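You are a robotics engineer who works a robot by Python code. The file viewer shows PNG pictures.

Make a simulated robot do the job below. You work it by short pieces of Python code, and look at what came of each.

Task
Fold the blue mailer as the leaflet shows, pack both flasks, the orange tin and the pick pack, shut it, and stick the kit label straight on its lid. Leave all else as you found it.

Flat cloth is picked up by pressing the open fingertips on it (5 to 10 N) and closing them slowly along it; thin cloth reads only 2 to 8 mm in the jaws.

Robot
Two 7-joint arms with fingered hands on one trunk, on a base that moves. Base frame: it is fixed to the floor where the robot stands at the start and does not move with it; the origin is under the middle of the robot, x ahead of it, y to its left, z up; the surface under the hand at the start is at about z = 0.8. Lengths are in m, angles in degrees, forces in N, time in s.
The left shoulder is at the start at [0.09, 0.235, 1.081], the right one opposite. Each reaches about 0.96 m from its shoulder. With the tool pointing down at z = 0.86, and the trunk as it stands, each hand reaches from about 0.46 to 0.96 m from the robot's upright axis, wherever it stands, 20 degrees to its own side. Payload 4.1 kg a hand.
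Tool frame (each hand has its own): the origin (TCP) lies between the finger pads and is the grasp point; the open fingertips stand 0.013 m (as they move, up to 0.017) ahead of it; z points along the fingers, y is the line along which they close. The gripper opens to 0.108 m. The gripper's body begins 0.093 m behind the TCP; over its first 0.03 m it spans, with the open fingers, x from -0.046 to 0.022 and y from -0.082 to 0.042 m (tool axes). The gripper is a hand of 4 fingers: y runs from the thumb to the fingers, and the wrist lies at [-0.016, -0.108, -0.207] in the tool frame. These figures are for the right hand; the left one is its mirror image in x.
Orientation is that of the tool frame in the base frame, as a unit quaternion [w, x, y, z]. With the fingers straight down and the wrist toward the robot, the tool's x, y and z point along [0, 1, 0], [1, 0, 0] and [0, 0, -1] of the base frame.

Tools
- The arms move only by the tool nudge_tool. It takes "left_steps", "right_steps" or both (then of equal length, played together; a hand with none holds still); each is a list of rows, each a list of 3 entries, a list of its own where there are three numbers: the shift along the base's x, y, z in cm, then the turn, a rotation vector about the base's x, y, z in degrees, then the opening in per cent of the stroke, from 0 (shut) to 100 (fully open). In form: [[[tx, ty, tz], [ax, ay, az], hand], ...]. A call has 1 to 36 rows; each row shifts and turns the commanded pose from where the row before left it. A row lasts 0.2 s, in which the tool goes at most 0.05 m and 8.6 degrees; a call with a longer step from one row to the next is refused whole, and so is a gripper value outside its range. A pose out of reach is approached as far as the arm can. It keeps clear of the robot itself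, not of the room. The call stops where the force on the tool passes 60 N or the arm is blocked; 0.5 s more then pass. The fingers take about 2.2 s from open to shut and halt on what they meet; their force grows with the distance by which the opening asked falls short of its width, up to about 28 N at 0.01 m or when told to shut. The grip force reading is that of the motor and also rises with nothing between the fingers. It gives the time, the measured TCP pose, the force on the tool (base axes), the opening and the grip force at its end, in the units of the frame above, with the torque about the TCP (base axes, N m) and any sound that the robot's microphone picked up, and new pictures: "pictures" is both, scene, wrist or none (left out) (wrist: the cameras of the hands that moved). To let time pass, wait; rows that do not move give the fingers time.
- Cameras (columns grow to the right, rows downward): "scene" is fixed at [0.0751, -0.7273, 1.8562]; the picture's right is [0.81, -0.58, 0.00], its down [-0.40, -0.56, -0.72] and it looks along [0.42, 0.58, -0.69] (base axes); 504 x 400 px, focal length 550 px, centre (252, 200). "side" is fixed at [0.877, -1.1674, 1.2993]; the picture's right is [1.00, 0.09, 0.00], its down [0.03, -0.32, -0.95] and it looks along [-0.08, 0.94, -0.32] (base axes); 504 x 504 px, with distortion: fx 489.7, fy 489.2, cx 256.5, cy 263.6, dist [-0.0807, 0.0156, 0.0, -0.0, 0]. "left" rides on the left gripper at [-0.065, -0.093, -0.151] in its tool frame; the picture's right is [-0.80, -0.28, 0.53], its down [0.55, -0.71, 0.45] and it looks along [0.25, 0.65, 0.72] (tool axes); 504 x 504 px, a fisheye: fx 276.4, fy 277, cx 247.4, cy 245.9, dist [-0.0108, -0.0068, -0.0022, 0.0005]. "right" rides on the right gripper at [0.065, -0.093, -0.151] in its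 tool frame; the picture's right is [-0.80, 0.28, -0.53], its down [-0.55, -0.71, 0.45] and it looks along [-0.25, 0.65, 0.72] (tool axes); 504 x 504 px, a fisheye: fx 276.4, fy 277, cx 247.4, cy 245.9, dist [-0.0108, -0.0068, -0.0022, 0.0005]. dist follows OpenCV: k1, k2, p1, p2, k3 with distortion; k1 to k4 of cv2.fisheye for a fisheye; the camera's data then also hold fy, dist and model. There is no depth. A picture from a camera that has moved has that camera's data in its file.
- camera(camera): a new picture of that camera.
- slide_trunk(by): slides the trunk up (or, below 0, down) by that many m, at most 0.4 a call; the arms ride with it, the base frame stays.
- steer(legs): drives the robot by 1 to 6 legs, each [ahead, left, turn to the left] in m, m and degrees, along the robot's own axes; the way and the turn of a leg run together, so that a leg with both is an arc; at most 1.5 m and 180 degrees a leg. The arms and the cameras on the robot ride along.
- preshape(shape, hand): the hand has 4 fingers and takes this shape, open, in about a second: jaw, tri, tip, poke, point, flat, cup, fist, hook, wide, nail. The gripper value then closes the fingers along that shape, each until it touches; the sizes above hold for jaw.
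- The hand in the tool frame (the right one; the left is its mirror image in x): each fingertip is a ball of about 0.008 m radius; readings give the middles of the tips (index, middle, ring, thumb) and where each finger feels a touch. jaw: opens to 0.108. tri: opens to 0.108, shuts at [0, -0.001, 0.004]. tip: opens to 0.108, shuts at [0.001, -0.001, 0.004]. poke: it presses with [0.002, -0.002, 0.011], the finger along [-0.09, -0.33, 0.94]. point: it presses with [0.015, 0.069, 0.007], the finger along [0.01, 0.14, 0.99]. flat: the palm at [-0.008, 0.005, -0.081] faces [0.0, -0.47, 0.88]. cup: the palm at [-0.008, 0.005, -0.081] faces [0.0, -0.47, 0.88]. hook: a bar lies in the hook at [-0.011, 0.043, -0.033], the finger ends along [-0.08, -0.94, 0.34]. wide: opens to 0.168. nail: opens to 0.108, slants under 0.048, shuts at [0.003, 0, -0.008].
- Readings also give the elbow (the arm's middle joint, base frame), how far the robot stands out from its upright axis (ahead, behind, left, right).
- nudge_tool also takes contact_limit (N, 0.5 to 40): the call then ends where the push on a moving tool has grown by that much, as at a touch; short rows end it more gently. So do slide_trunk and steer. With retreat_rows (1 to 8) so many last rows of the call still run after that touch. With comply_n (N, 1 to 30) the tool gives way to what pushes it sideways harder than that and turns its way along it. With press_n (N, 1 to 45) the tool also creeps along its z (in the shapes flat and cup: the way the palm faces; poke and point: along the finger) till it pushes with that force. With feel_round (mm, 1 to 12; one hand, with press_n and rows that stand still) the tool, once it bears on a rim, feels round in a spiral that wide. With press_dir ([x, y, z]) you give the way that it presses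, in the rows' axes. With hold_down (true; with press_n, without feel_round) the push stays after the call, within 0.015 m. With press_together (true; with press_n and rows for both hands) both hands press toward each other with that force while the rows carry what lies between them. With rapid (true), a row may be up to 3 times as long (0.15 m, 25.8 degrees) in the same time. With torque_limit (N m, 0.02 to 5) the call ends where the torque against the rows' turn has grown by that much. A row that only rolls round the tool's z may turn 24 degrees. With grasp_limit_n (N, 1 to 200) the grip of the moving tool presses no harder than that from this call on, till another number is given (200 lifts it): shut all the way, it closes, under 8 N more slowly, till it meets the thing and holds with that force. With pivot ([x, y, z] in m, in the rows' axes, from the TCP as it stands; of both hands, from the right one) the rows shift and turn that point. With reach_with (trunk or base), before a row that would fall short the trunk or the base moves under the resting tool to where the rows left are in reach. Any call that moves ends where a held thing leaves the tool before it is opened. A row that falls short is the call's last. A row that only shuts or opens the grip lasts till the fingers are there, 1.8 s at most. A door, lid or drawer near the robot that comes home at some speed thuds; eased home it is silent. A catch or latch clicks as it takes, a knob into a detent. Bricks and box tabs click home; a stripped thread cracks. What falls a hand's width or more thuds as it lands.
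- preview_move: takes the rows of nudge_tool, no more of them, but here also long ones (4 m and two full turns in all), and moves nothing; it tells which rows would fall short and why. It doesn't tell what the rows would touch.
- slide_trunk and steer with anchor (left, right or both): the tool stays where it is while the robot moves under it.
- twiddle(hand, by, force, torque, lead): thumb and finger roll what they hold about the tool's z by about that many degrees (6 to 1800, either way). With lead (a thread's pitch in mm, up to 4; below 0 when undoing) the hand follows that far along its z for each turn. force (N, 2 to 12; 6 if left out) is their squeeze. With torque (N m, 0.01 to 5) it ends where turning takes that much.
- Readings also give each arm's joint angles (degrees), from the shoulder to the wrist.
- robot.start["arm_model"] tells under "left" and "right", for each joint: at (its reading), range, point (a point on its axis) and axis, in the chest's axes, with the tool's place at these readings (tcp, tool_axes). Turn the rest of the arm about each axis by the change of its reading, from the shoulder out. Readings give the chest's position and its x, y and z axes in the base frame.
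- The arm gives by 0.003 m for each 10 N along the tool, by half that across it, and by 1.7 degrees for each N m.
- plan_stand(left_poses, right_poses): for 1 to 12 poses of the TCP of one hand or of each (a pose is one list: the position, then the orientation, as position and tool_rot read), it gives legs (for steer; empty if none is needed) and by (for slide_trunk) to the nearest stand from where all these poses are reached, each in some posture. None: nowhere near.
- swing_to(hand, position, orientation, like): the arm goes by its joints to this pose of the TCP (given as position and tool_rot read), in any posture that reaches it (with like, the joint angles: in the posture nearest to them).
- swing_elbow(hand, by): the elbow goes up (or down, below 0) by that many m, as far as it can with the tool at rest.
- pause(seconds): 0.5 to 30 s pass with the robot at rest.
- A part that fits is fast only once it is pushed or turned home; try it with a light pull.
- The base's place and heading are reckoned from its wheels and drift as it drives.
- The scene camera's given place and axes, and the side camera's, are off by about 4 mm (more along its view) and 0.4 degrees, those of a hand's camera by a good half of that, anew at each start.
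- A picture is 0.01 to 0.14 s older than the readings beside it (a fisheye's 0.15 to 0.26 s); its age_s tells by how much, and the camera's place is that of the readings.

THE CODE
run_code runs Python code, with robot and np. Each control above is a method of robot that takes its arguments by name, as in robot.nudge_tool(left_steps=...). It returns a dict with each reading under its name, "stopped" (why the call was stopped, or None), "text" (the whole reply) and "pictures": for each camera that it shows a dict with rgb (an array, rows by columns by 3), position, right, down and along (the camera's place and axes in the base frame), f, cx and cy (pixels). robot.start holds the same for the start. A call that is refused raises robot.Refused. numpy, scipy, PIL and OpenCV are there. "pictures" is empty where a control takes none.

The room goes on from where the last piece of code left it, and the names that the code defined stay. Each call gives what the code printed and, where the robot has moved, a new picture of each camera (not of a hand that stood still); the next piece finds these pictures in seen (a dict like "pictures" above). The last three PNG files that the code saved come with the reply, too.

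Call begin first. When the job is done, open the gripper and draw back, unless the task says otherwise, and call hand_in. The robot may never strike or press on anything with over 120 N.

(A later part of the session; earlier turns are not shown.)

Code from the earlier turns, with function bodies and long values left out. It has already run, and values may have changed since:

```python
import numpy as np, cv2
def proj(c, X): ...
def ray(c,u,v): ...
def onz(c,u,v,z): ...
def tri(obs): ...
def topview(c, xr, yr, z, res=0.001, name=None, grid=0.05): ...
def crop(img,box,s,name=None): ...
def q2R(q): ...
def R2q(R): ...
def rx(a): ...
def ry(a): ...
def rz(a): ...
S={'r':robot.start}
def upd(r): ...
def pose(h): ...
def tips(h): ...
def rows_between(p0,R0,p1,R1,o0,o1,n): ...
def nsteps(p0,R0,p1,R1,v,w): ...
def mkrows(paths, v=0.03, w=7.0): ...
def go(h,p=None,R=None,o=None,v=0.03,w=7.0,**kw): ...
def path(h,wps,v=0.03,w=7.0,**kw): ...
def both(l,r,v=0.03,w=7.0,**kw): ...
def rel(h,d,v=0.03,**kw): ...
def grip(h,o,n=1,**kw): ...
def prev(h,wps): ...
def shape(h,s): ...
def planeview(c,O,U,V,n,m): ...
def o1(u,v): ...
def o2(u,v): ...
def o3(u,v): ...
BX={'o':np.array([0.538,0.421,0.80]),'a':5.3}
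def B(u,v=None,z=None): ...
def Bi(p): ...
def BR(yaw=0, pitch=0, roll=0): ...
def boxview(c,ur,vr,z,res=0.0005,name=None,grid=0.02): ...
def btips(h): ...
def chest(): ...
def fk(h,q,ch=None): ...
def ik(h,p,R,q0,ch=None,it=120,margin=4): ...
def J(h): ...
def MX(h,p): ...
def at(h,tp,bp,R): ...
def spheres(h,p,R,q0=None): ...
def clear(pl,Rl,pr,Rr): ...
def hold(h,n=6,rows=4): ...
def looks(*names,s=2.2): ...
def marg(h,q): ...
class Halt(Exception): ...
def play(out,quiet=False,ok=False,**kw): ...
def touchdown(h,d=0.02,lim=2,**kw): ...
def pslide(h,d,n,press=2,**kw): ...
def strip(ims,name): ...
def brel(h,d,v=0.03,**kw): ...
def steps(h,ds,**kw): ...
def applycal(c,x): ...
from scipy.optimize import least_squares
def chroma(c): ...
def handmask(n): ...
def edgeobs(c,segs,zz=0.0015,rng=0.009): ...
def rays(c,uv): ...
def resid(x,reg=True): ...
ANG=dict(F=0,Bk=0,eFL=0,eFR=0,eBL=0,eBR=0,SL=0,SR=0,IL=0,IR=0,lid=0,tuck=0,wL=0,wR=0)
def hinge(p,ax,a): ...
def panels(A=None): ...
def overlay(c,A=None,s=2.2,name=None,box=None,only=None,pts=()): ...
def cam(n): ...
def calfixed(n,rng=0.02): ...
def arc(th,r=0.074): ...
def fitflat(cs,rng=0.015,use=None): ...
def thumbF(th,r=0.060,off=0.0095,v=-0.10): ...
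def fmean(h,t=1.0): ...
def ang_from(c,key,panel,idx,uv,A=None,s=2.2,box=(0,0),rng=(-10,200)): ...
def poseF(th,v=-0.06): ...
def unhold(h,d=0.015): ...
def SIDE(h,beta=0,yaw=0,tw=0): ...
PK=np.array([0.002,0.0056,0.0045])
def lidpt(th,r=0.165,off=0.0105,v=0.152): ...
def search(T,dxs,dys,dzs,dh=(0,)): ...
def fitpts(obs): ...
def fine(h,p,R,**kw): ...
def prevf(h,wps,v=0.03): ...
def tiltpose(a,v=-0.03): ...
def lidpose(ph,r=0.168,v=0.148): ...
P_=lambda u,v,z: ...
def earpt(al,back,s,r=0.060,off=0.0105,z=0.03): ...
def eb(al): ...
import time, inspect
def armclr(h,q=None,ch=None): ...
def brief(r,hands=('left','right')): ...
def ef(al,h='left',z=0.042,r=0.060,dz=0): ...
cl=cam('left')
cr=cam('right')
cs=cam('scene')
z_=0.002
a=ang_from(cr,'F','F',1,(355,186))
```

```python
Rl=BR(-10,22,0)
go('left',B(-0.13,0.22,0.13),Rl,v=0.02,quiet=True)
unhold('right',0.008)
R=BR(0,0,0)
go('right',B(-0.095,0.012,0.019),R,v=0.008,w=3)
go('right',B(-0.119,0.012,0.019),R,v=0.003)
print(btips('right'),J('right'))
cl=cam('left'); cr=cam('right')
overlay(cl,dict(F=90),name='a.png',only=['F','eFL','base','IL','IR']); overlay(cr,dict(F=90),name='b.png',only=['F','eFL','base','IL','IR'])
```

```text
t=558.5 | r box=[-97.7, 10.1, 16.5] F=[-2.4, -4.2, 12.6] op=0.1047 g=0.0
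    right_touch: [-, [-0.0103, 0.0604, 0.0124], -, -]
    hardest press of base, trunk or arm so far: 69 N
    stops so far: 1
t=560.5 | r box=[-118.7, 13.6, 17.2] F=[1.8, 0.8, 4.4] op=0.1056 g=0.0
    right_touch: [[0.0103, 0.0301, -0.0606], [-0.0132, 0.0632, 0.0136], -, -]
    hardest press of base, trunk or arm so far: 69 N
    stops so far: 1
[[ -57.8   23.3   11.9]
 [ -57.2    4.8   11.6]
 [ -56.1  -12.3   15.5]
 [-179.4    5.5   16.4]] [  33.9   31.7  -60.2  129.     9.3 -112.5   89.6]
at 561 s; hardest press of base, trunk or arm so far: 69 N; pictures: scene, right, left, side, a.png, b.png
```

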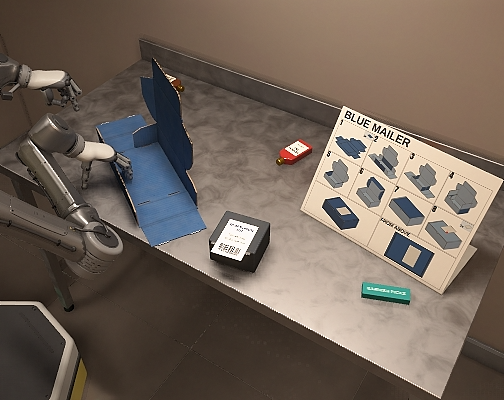

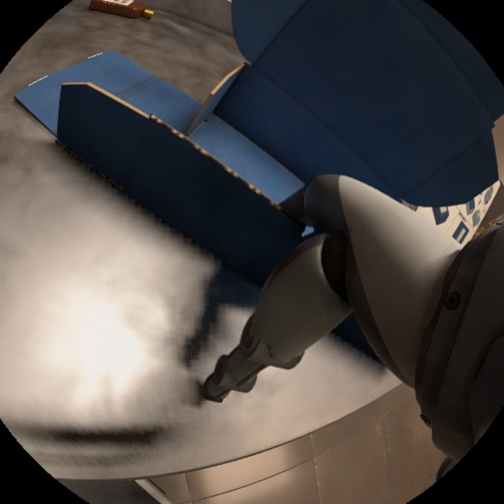

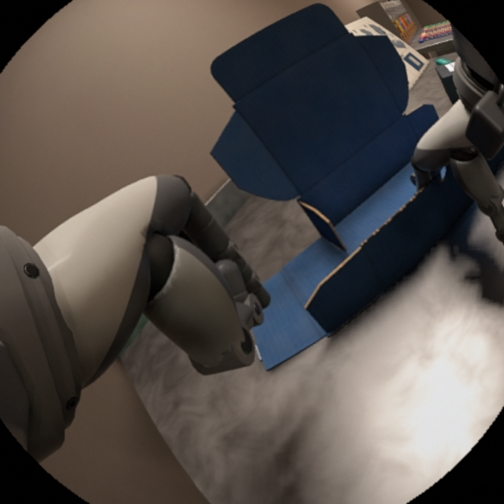

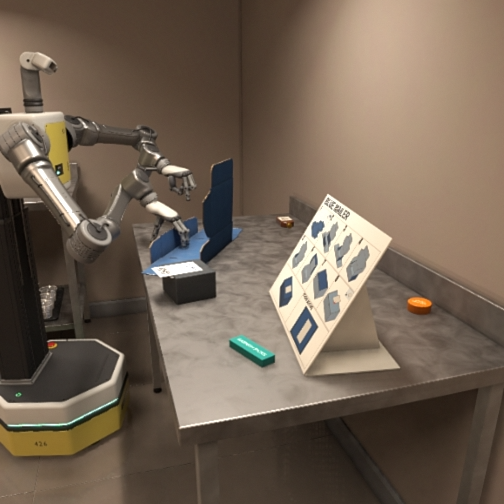

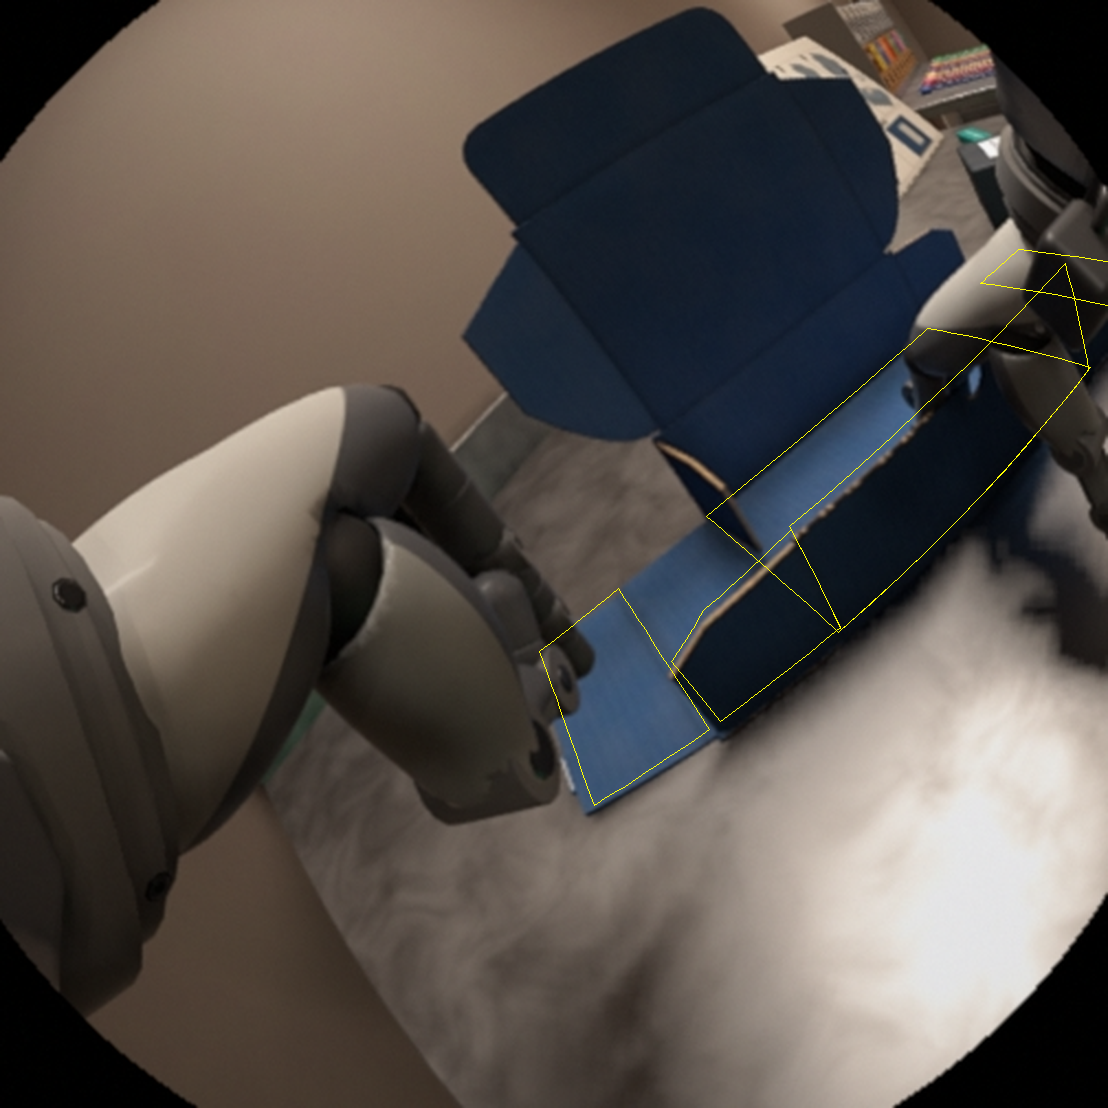

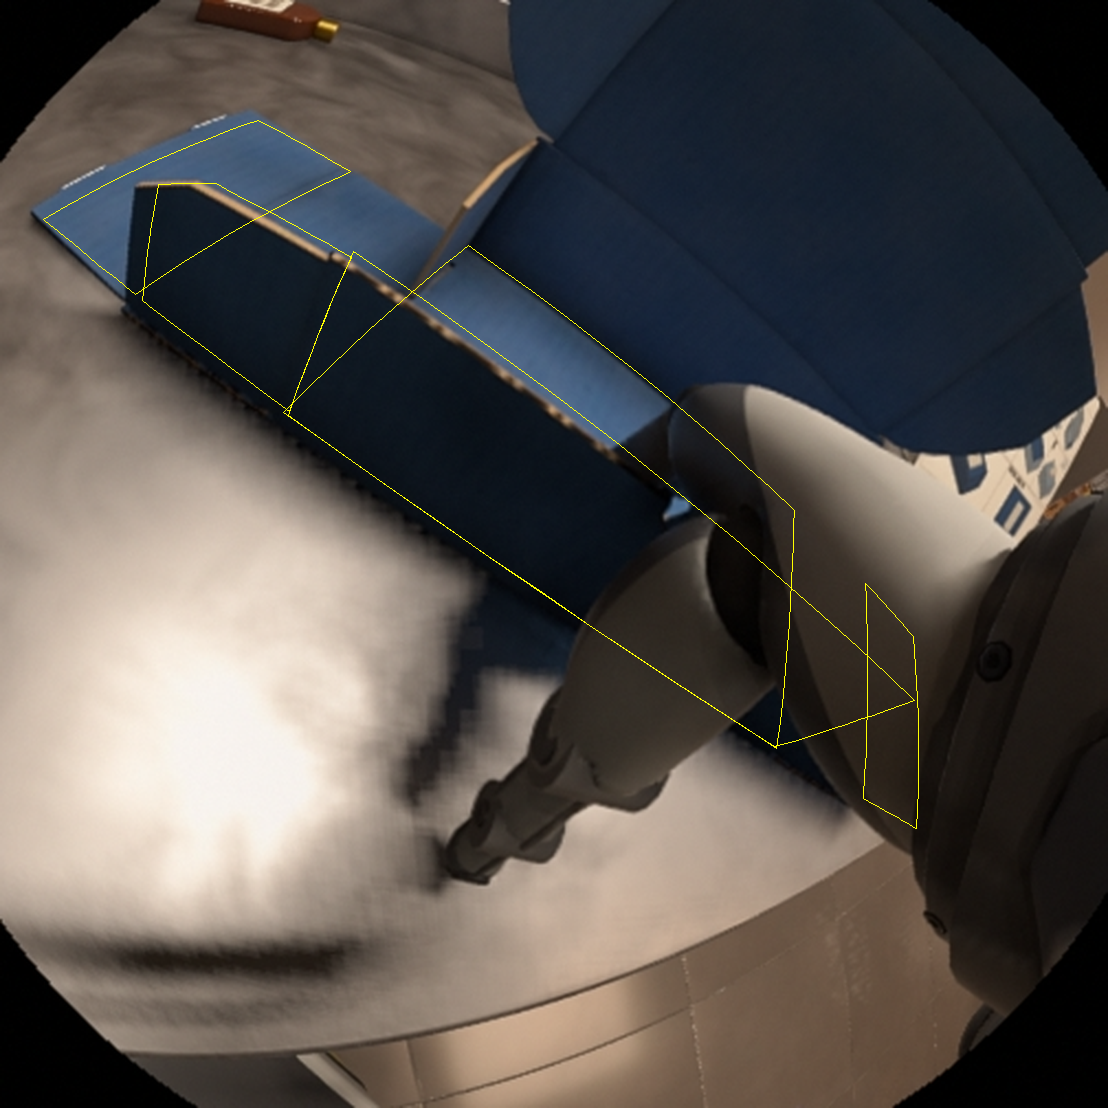

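```python
hold('right',24,rows=6)
cl=cam('left'); cr=cam('right')
fitpts([(cr,32,213,2.2,(-0.0755,0.278,z_)),(cr,250,111,2.2,(0.0755,0.278,z_)),(cl,588,813,2.2,(-0.0755,0.278,0.001)),(cr,122,312,2.2,(-0.0813,0.200,z_)),(cl,724,740,2.2,(-0.0813,0.200,0.001))]) if False else None
o_=dict(o=BX['o'].copy(),a=BX['a'])
fitflat([cl,cr],rng=0.012,use=(3,4,5))
overlay(cl,dict(F=88),name='a.png',only=['F','eFL','base','IL','IR','SL']); overlay(cr,dict(F=88),name='b.png',only=['F','eFL','base','IL','IR','SL'])
```

```text
t=562.2 | r box=[-118.6, 13.4, 14.0] F=[-2.5, 0.4, 22.8] op=0.1046 g=0.0
    left_mean force: [0.21, 0.02, 0.04]
    right_mean force: [-1.11, 0.67, 18.78]
    right_still pressing with: 24
    right_touch: [[0.0109, 0.0296, -0.0633], [-0.0119, 0.0624, 0.0127], -, -]
    hardest press of base, trunk or arm so far: 69 N
    stops so far: 1
fit 19 med 0.0006 {'o': array([0.53021599, 0.43412603, 0.8       ]), 'a': np.float64(-12.01937940305032)}
at 562 s; hardest press of base, trunk or arm so far: 69 N; pictures: scene, right, side, a.png, b.png
```

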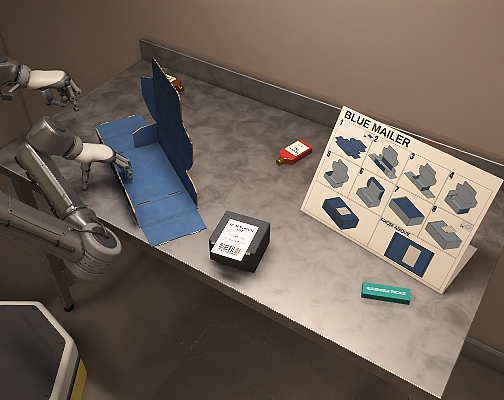

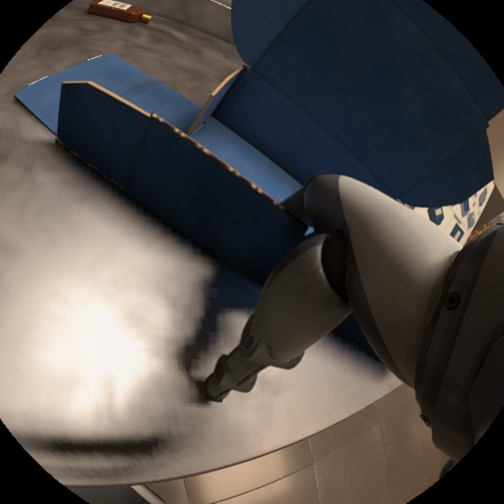

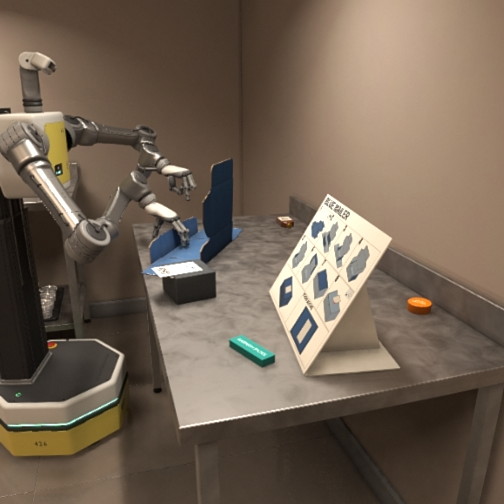

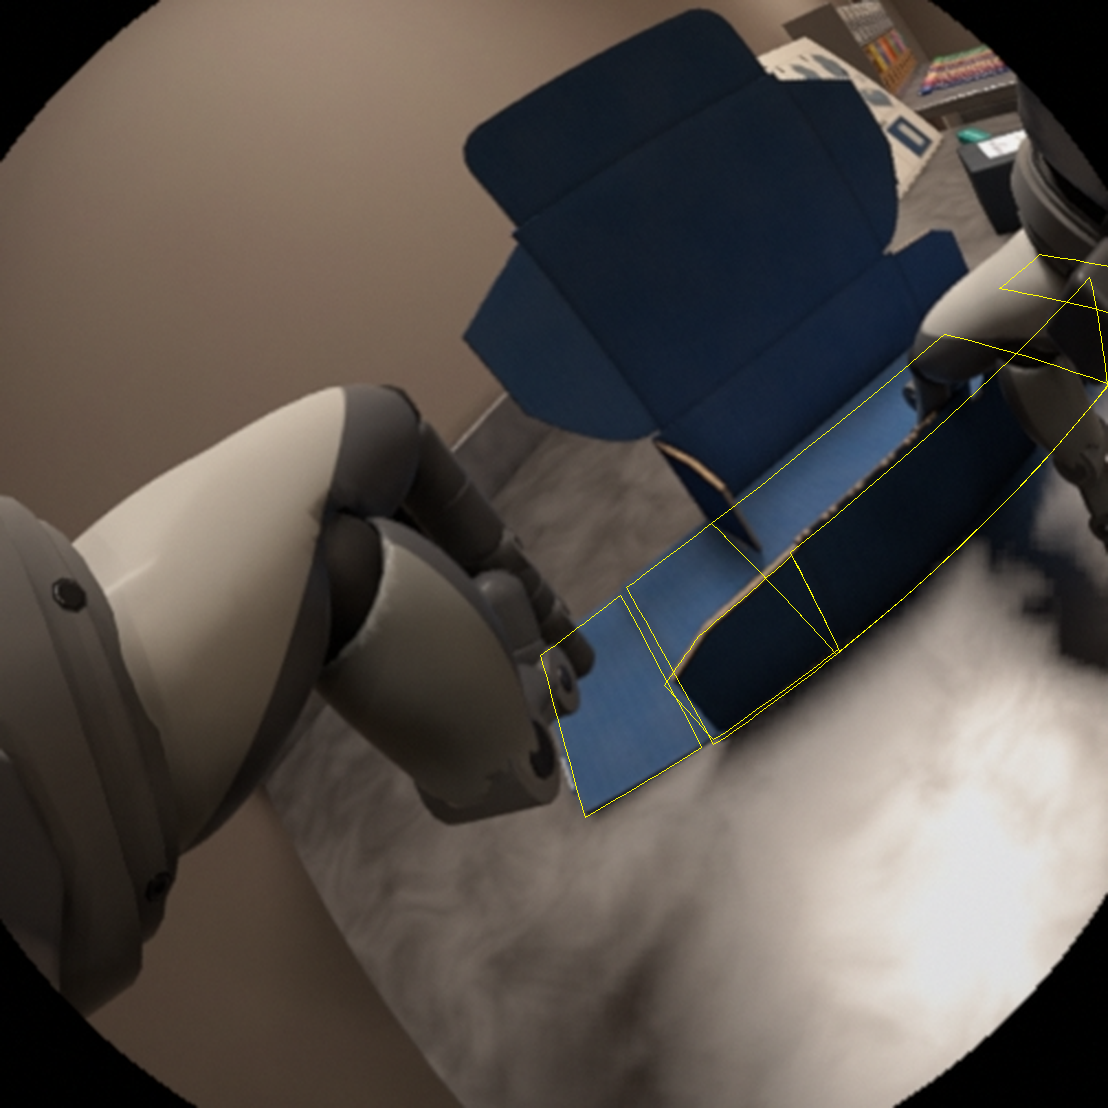

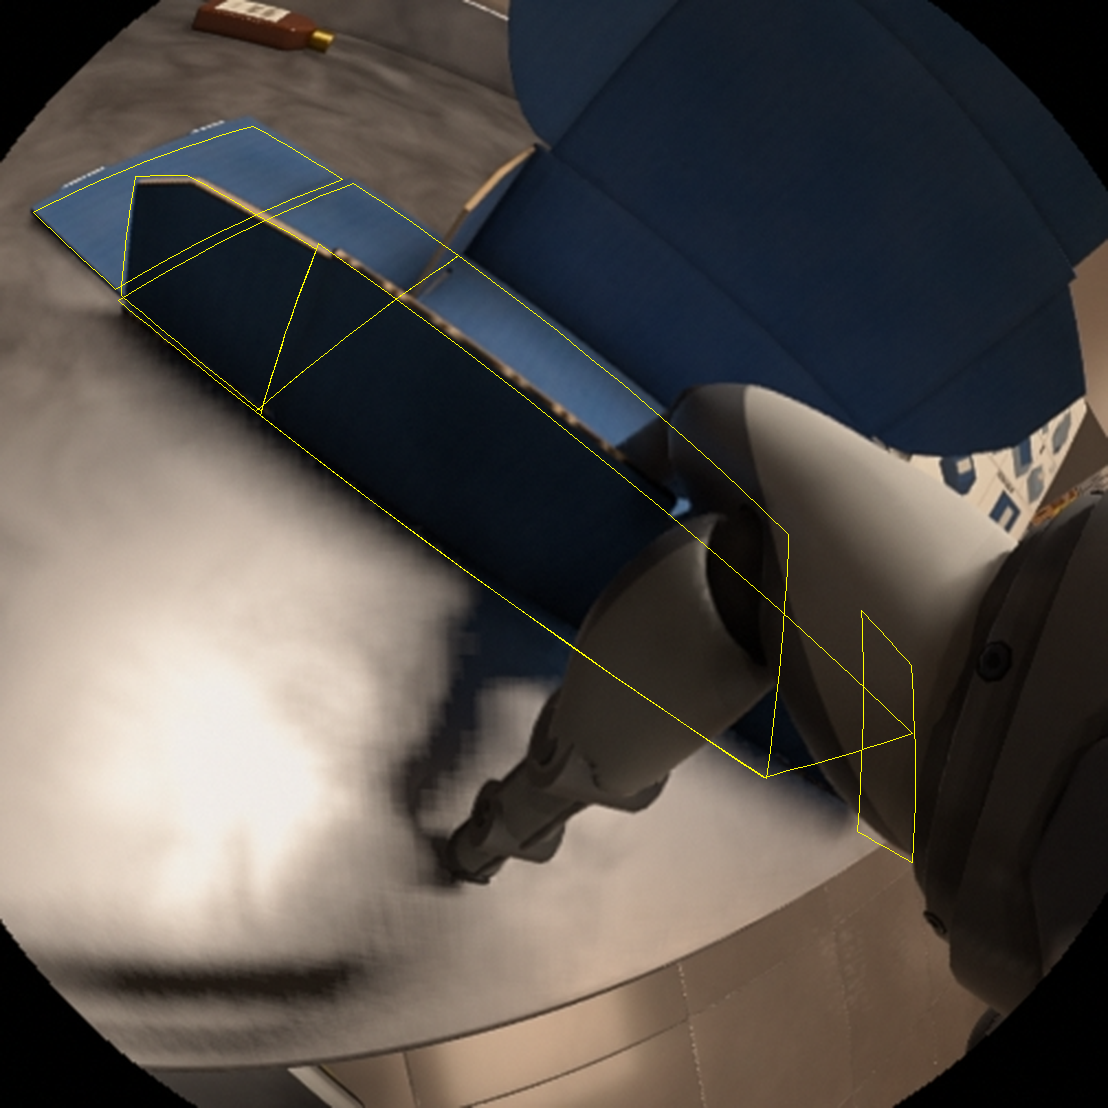

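```python
BX.update(o_)
def fitv(obs,free=(),s=2.2,movebox=True,apply=True):
    o0=BX['o'].copy(); a0=BX['a']; n=3 if movebox else 0
    def f(y):
        A={k:y[n+i] for i,k in enumerate(free)}; P_=panels(A)
        o=o0+([y[0]/1e3,y[1]/1e3,0] if movebox else 0); a=a0+(y[2] if movebox else 0); out=[]
        for c,u,v,pn,idx in obs:
            q=P_[pn][idx] if pn else np.array(idx,float)
            out+=list((proj(c,o+rz(a)@q)+0.5)*s-0.5-[u,v])
        return np.array(out)
    y0=np.array([0.]*n+[ANG[k] for k in free],float)
    y=least_squares(f,y0,loss='soft_l1',f_scale=3).x
    print('res',np.round(f(y)).reshape(-1,2).astype(int).tolist())
    print('move',np.round(y[:n],1),{k:round(y[n+i],1) for i,k in enumerate(free)})
    if apply:
        if movebox: BX['o']=o0+[y[0]/1e3,y[1]/1e3,0]; BX['a']=a0+y[2]
        for i,k in enumerate(free): ANG[k]=float(y[n+i])
        print(BX)
fitv([(cr,32,209,'IL',1),(cr,247,117,'IL',2),(cr,337,250,'F',1),(cr,540,145,'Bk',1),(cr,136,181,'eFL',2),(cl,588,813,'IL',1),(cl,724,740,'SL',1),(cl,793,541,'F',1),(cl,655,437,'Bk',1),(cl,890,253,'Bk',2),(cl,513,234,'lid',1)],free=('F','Bk','lid','SL'))
overlay(cl,name='a.png'); overlay(cr,name='b.png')
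```

```text
res [[-3, 0], [3, 1], [0, 0], [1, -1], [5, 2], [-1, 2], [-3, 0], [3, 2], [-3, 1], [1, -1], [-1, 0]]
move [-9.1  4.4 -0.3] {'F': np.float64(89.5), 'Bk': np.float64(82.3), 'lid': np.float64(2.4), 'SL': np.float64(2.5)}
{'o': array([0.53492325, 0.43171099, 0.8       ]), 'a': np.float64(-9.855100838556849)}
at 562 s; hardest press of base, trunk or arm so far: 69 N; pictures: a.png, b.png
```

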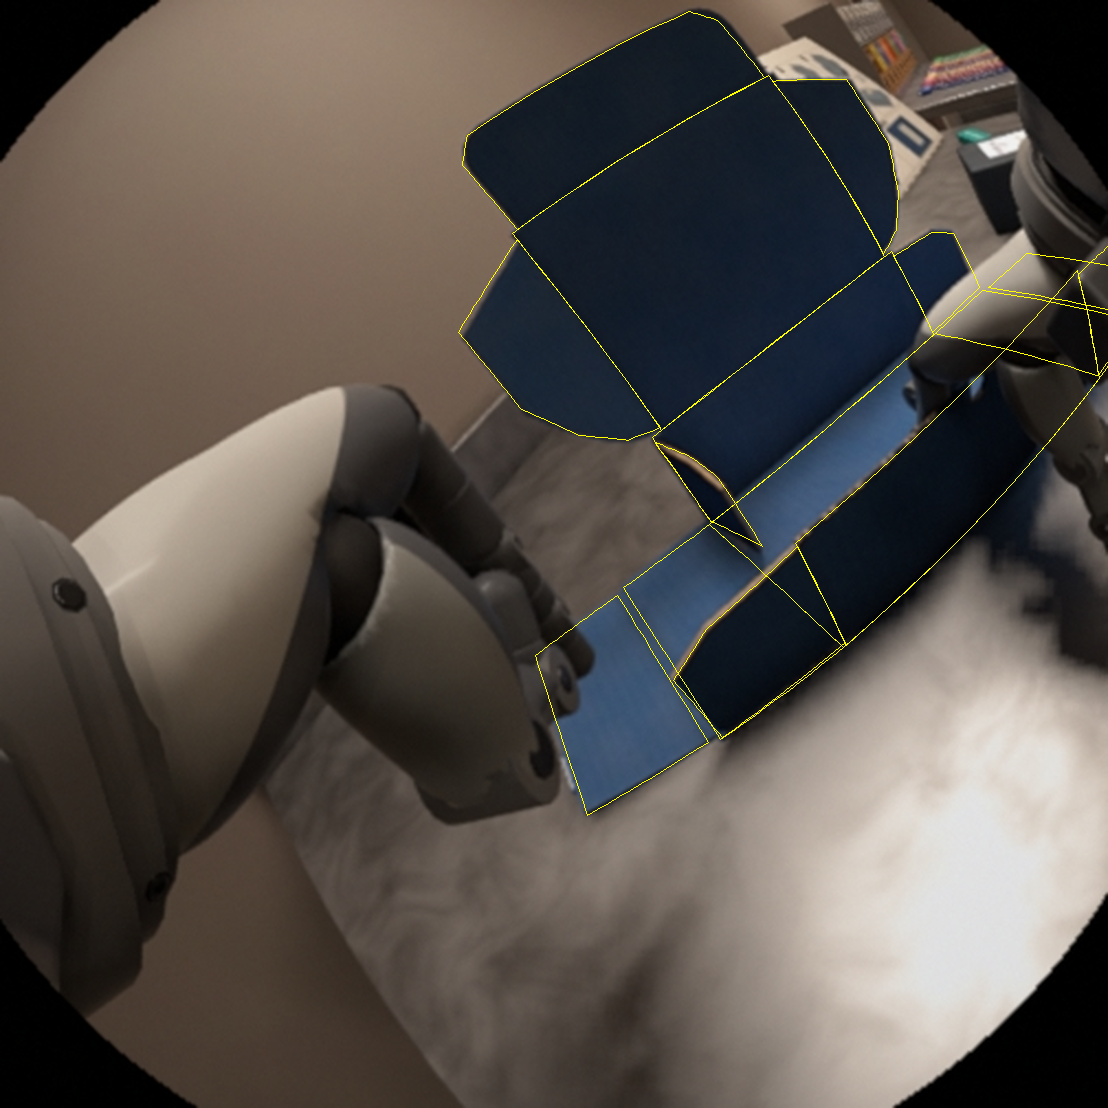

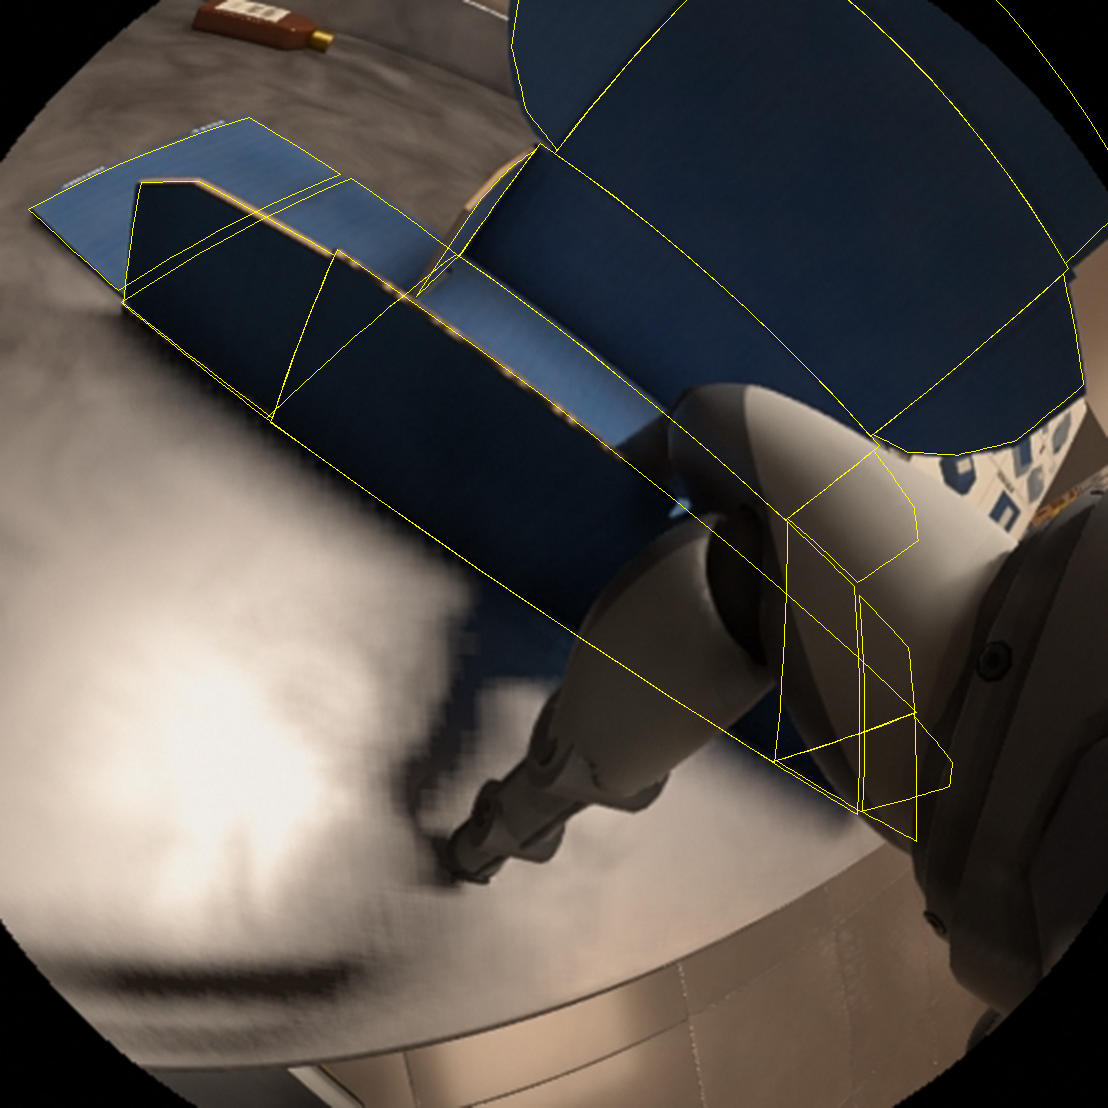

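```python
def ef(al,h='left',z=0.030,r=0.061,dz=0):
    s=1 if h=='left' else -1
    R=BR(-s*(10+max(al,0)*0.42),26,0)
    return (at(h,PK,earpt(al,0,s,r=r,z=z+dz),R),R,None)
def Fb(h): return np.array(S['r'][h+'_contact_force'])@rz(BX['a'])
pr,Rr=pose('right')
for al in (-18,30,90,120):
    p,R,_=ef(al); clear(p,R,pr,Rr)
path('left',[ef(-18,dz=0.07),ef(-18)],v=0.015,quiet=True)
for al in (-6,4,12,20,30,40):
    go('left',*ef(al)[:2],v=0.005,quiet=True); print(al,btips('left')[0],np.round(Fb('left'),1),S['r']['left_touch'] if 'left_touch' in S['r'] else '')
    if np.linalg.norm(Fb('left'))>4: break
cr=cam('right'); overlay(cr,dict(eFL=al),name='b.png',only=['F','eFL','base','IL','SL'])
```

```text
gap 0.049 (np.int64(4), np.int64(4)) ik err 0.0001 0.0000 [ 49.  51. -88. 122. -17. -54.  93.] [  34.   32.  -62.  128.    7. -111.   90.]
gap 0.061 (np.int64(4), np.int64(4)) ik err 0.0000 0.0000 [ 52.  52. -85. 110. -12. -31.  86.] [  34.   32.  -62.  128.    7. -111.   90.]
gap 0.086 (np.int64(4), np.int64(4)) ik err 0.0000 0.0000 [ 63.  45. -91.  94.   0.   1.  71.] [  34.   32.  -62.  128.    7. -111.   90.]
gap 0.071 (np.int64(6), np.int64(6)) ik err 0.0001 0.0000 [ 69.  41. -97.  87.   4.  15.  67.] [  34.   32.  -62.  128.    7. -111.   90.]
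-6 [-102.3  183.5   30. ] [ 0.3 -0.1 -0.1] [[0.0032, -0.0008, 0.0097], None, None, None]
4 [-93.  185.3  30.5] [-0.3  0.6 -0.1] [[0.0032, -0.0008, 0.0097], None, None, None]
12 [-84.9 187.5  27.9] [-0.9  0.3 -0.5] [[0.0032, -0.0008, 0.0097], None, None, None]
20 [-77.  184.4  27.5] [-0.9 -0.3  0.2] [[-0.0044, 0.006, 0.0035], [0.0082, 0.0156, -0.026], None, None]
30 [-62.4 183.1  28.6] [-0.5  0.  -0.4] [[-0.006, 0.01, 0.0032], None, None, None]
40 [-55.3 178.9  28. ] [-1.6  0.7 -0.2] [[-0.0067, 0.0091, 0.0039], None, None, None]
at 571 s; hardest press of base, trunk or arm so far: 69 N; pictures: scene, left, side, b.png
```

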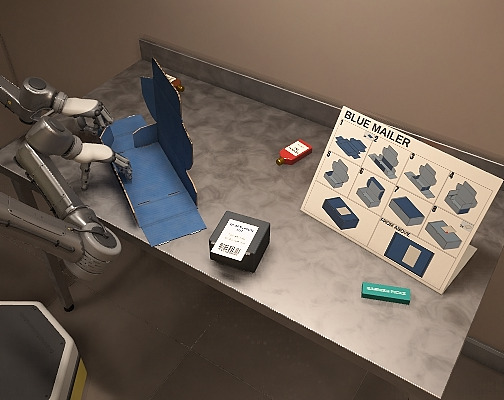

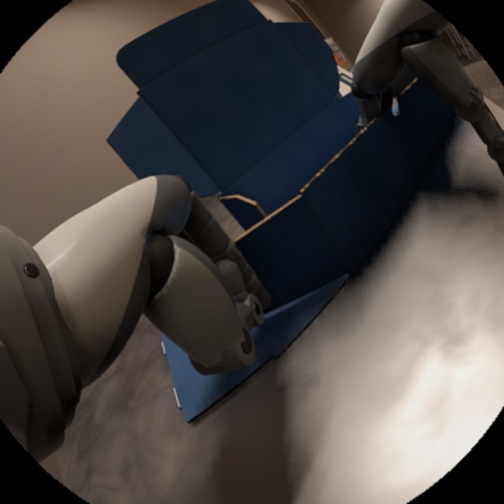

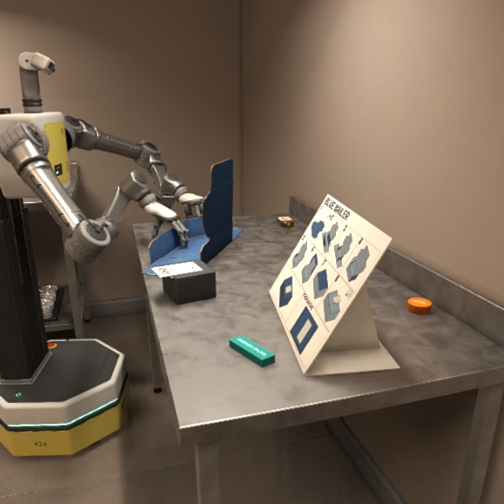

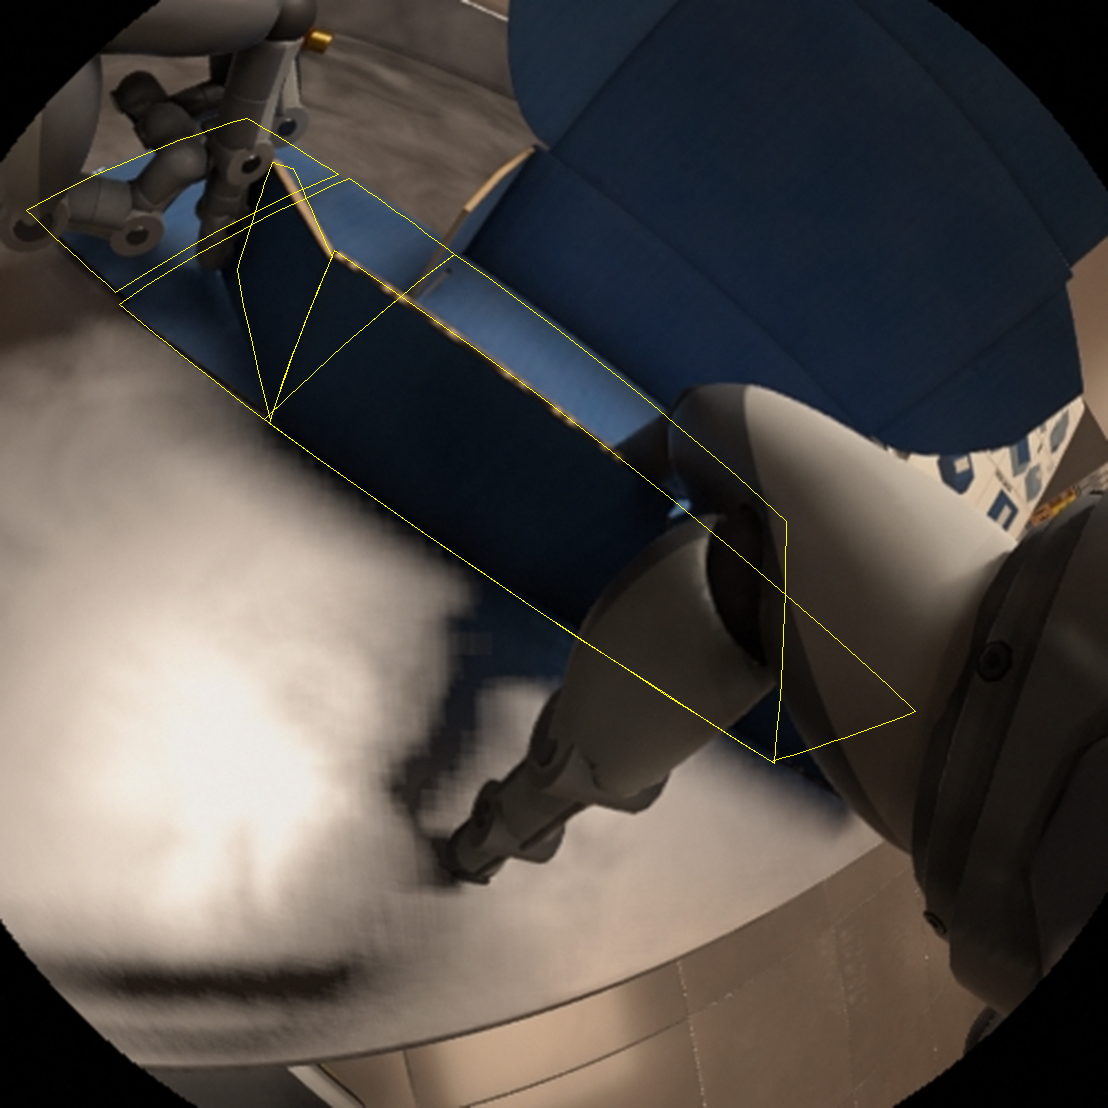

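```python
for al in (52,64,76,88,100,112,124):
    go('left',*ef(al,r=0.059)[:2],v=0.005,quiet=True); print(al,btips('left')[0],np.round(Fb('left'),1),S['r']['left_touch'])
    if np.linalg.norm(Fb('left'))>4: break
cr=cam('right'); overlay(cr,dict(eFL=al),name='b.png',only=['F','eFL','base','eBL'])
```

```text
52 [-43.  168.8  30.5] [-1.6  0.9 -0.1] [[-0.0049, 0.0181, -0.0121], None, None, None]
64 [-40.2 158.   30.3] [0.2 0.5 2.3] [[-0.0059, 0.007, 0.0032], [0.0083, 0.024, -0.0259], None, None]
76 [-32.7 150.3  27.4] [-0.5 -0.3 -0.3] [None, [0.0059, 0.0264, -0.0264], None, None]
88 [-26.  136.7  28.8] [ 0.3  0.4 -0.5] [[-0.0068, 0.0093, 0.0042], None, None, None]
100 [-24.6 127.6  29. ] [0.  1.5 0.8] [[-0.0056, 0.0099, 0.005], None, None, None]
112 [-25.5 116.2  27.4] [0.2 1.  0.1] [[-0.0137, 0.0208, -0.0366], None, None, None]
124 [-28.6 102.7  31.3] [-0.   0.2  0.5] [[-0.0139, 0.0196, -0.0366], None, None, None]
at 579 s; hardest press of base, trunk or arm so far: 69 N; pictures: scene, left, side, b.png
```

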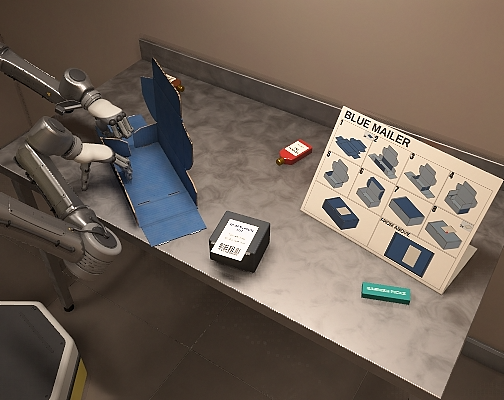

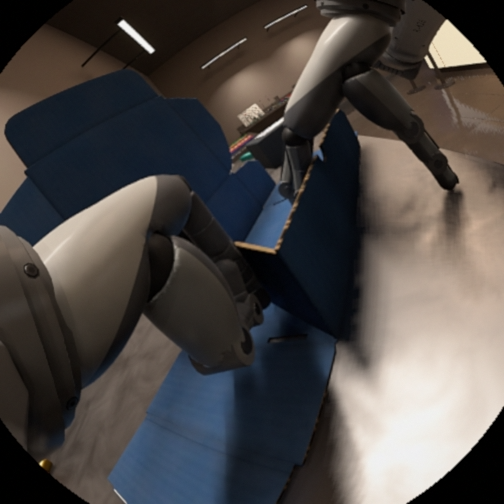

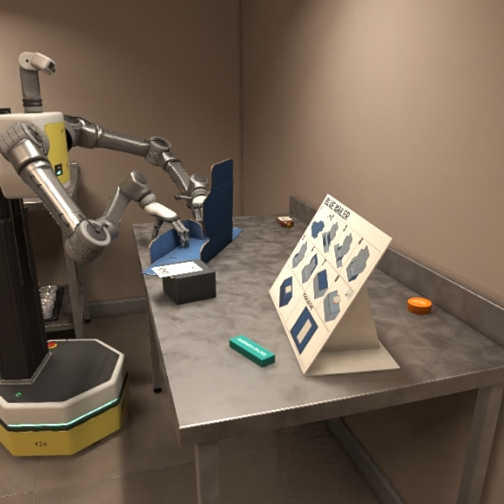

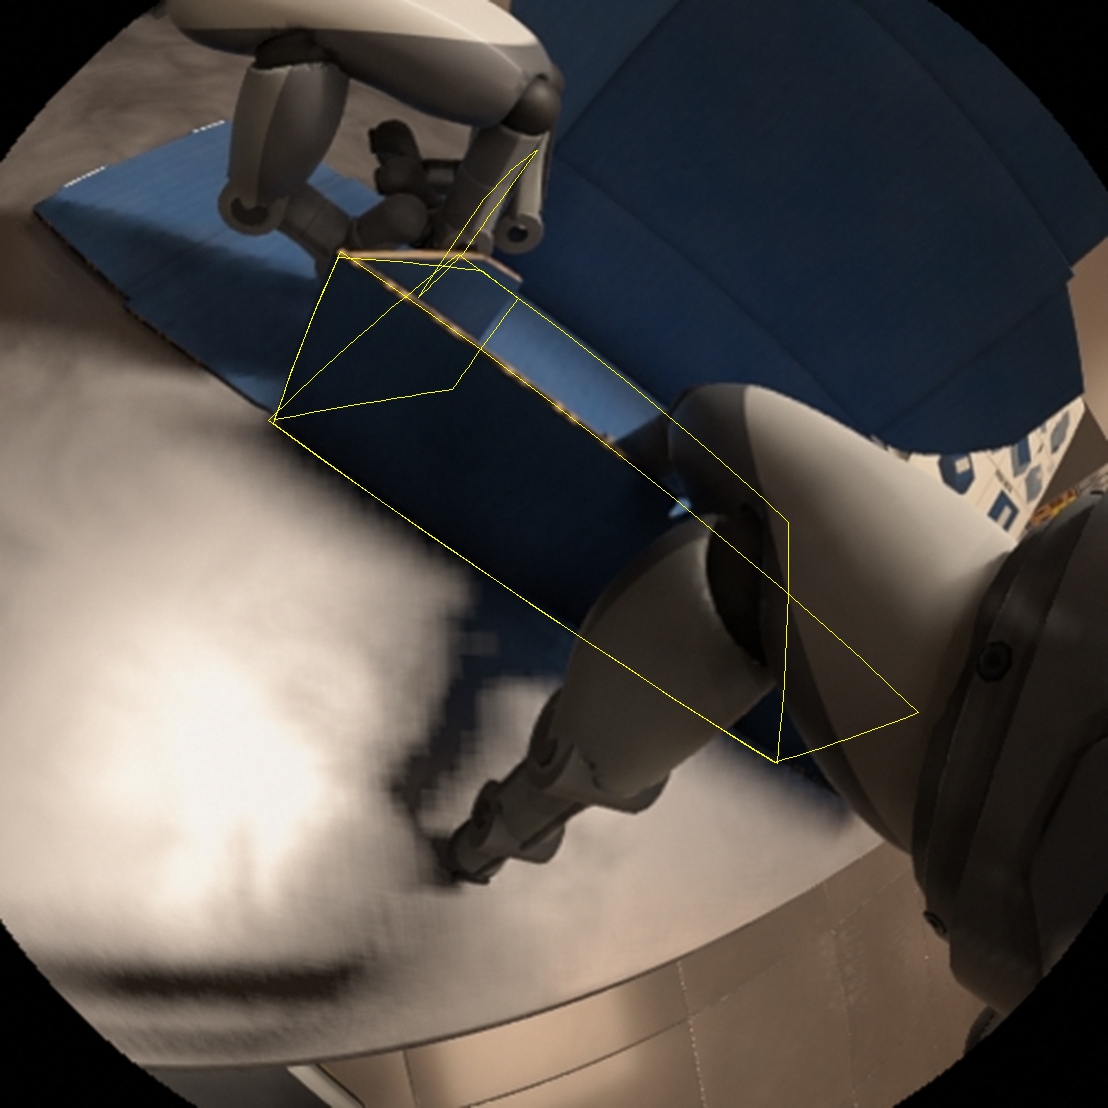

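```python
go('left',*ef(128,r=0.059)[:2],v=0.005,quiet=True)
path('left',[ef(a,r=0.059) for a in (112,96,80,66)],v=0.008,w=5,quiet=True)
brel('left',[-0.01,0.03,0.10],v=0.02)
cl=cam('left'); cr=cam('right'); ANG['eFL']=90; ANG['SL']=1
overlay(cl,name='a.png',only=['F','eFL','base','eBL','Bk']); overlay(cr,name='b.png',only=['F','eFL','base','eBL','Bk'])
```

```text
t=584.2 | l box=[-45.2, 194.8, 130.2] F=[0.3, 0.2, -0.1] op=0.0000 g=0.1
    right_still pressing with: 24
    right_touch: [-, [-0.0127, 0.0651, 0.0119], -, -]
    hardest press of base, trunk or arm so far: 69 N
    stops so far: 1
at 584 s; hardest press of base, trunk or arm so far: 69 N; pictures: scene, left, side, a.png, b.png
```

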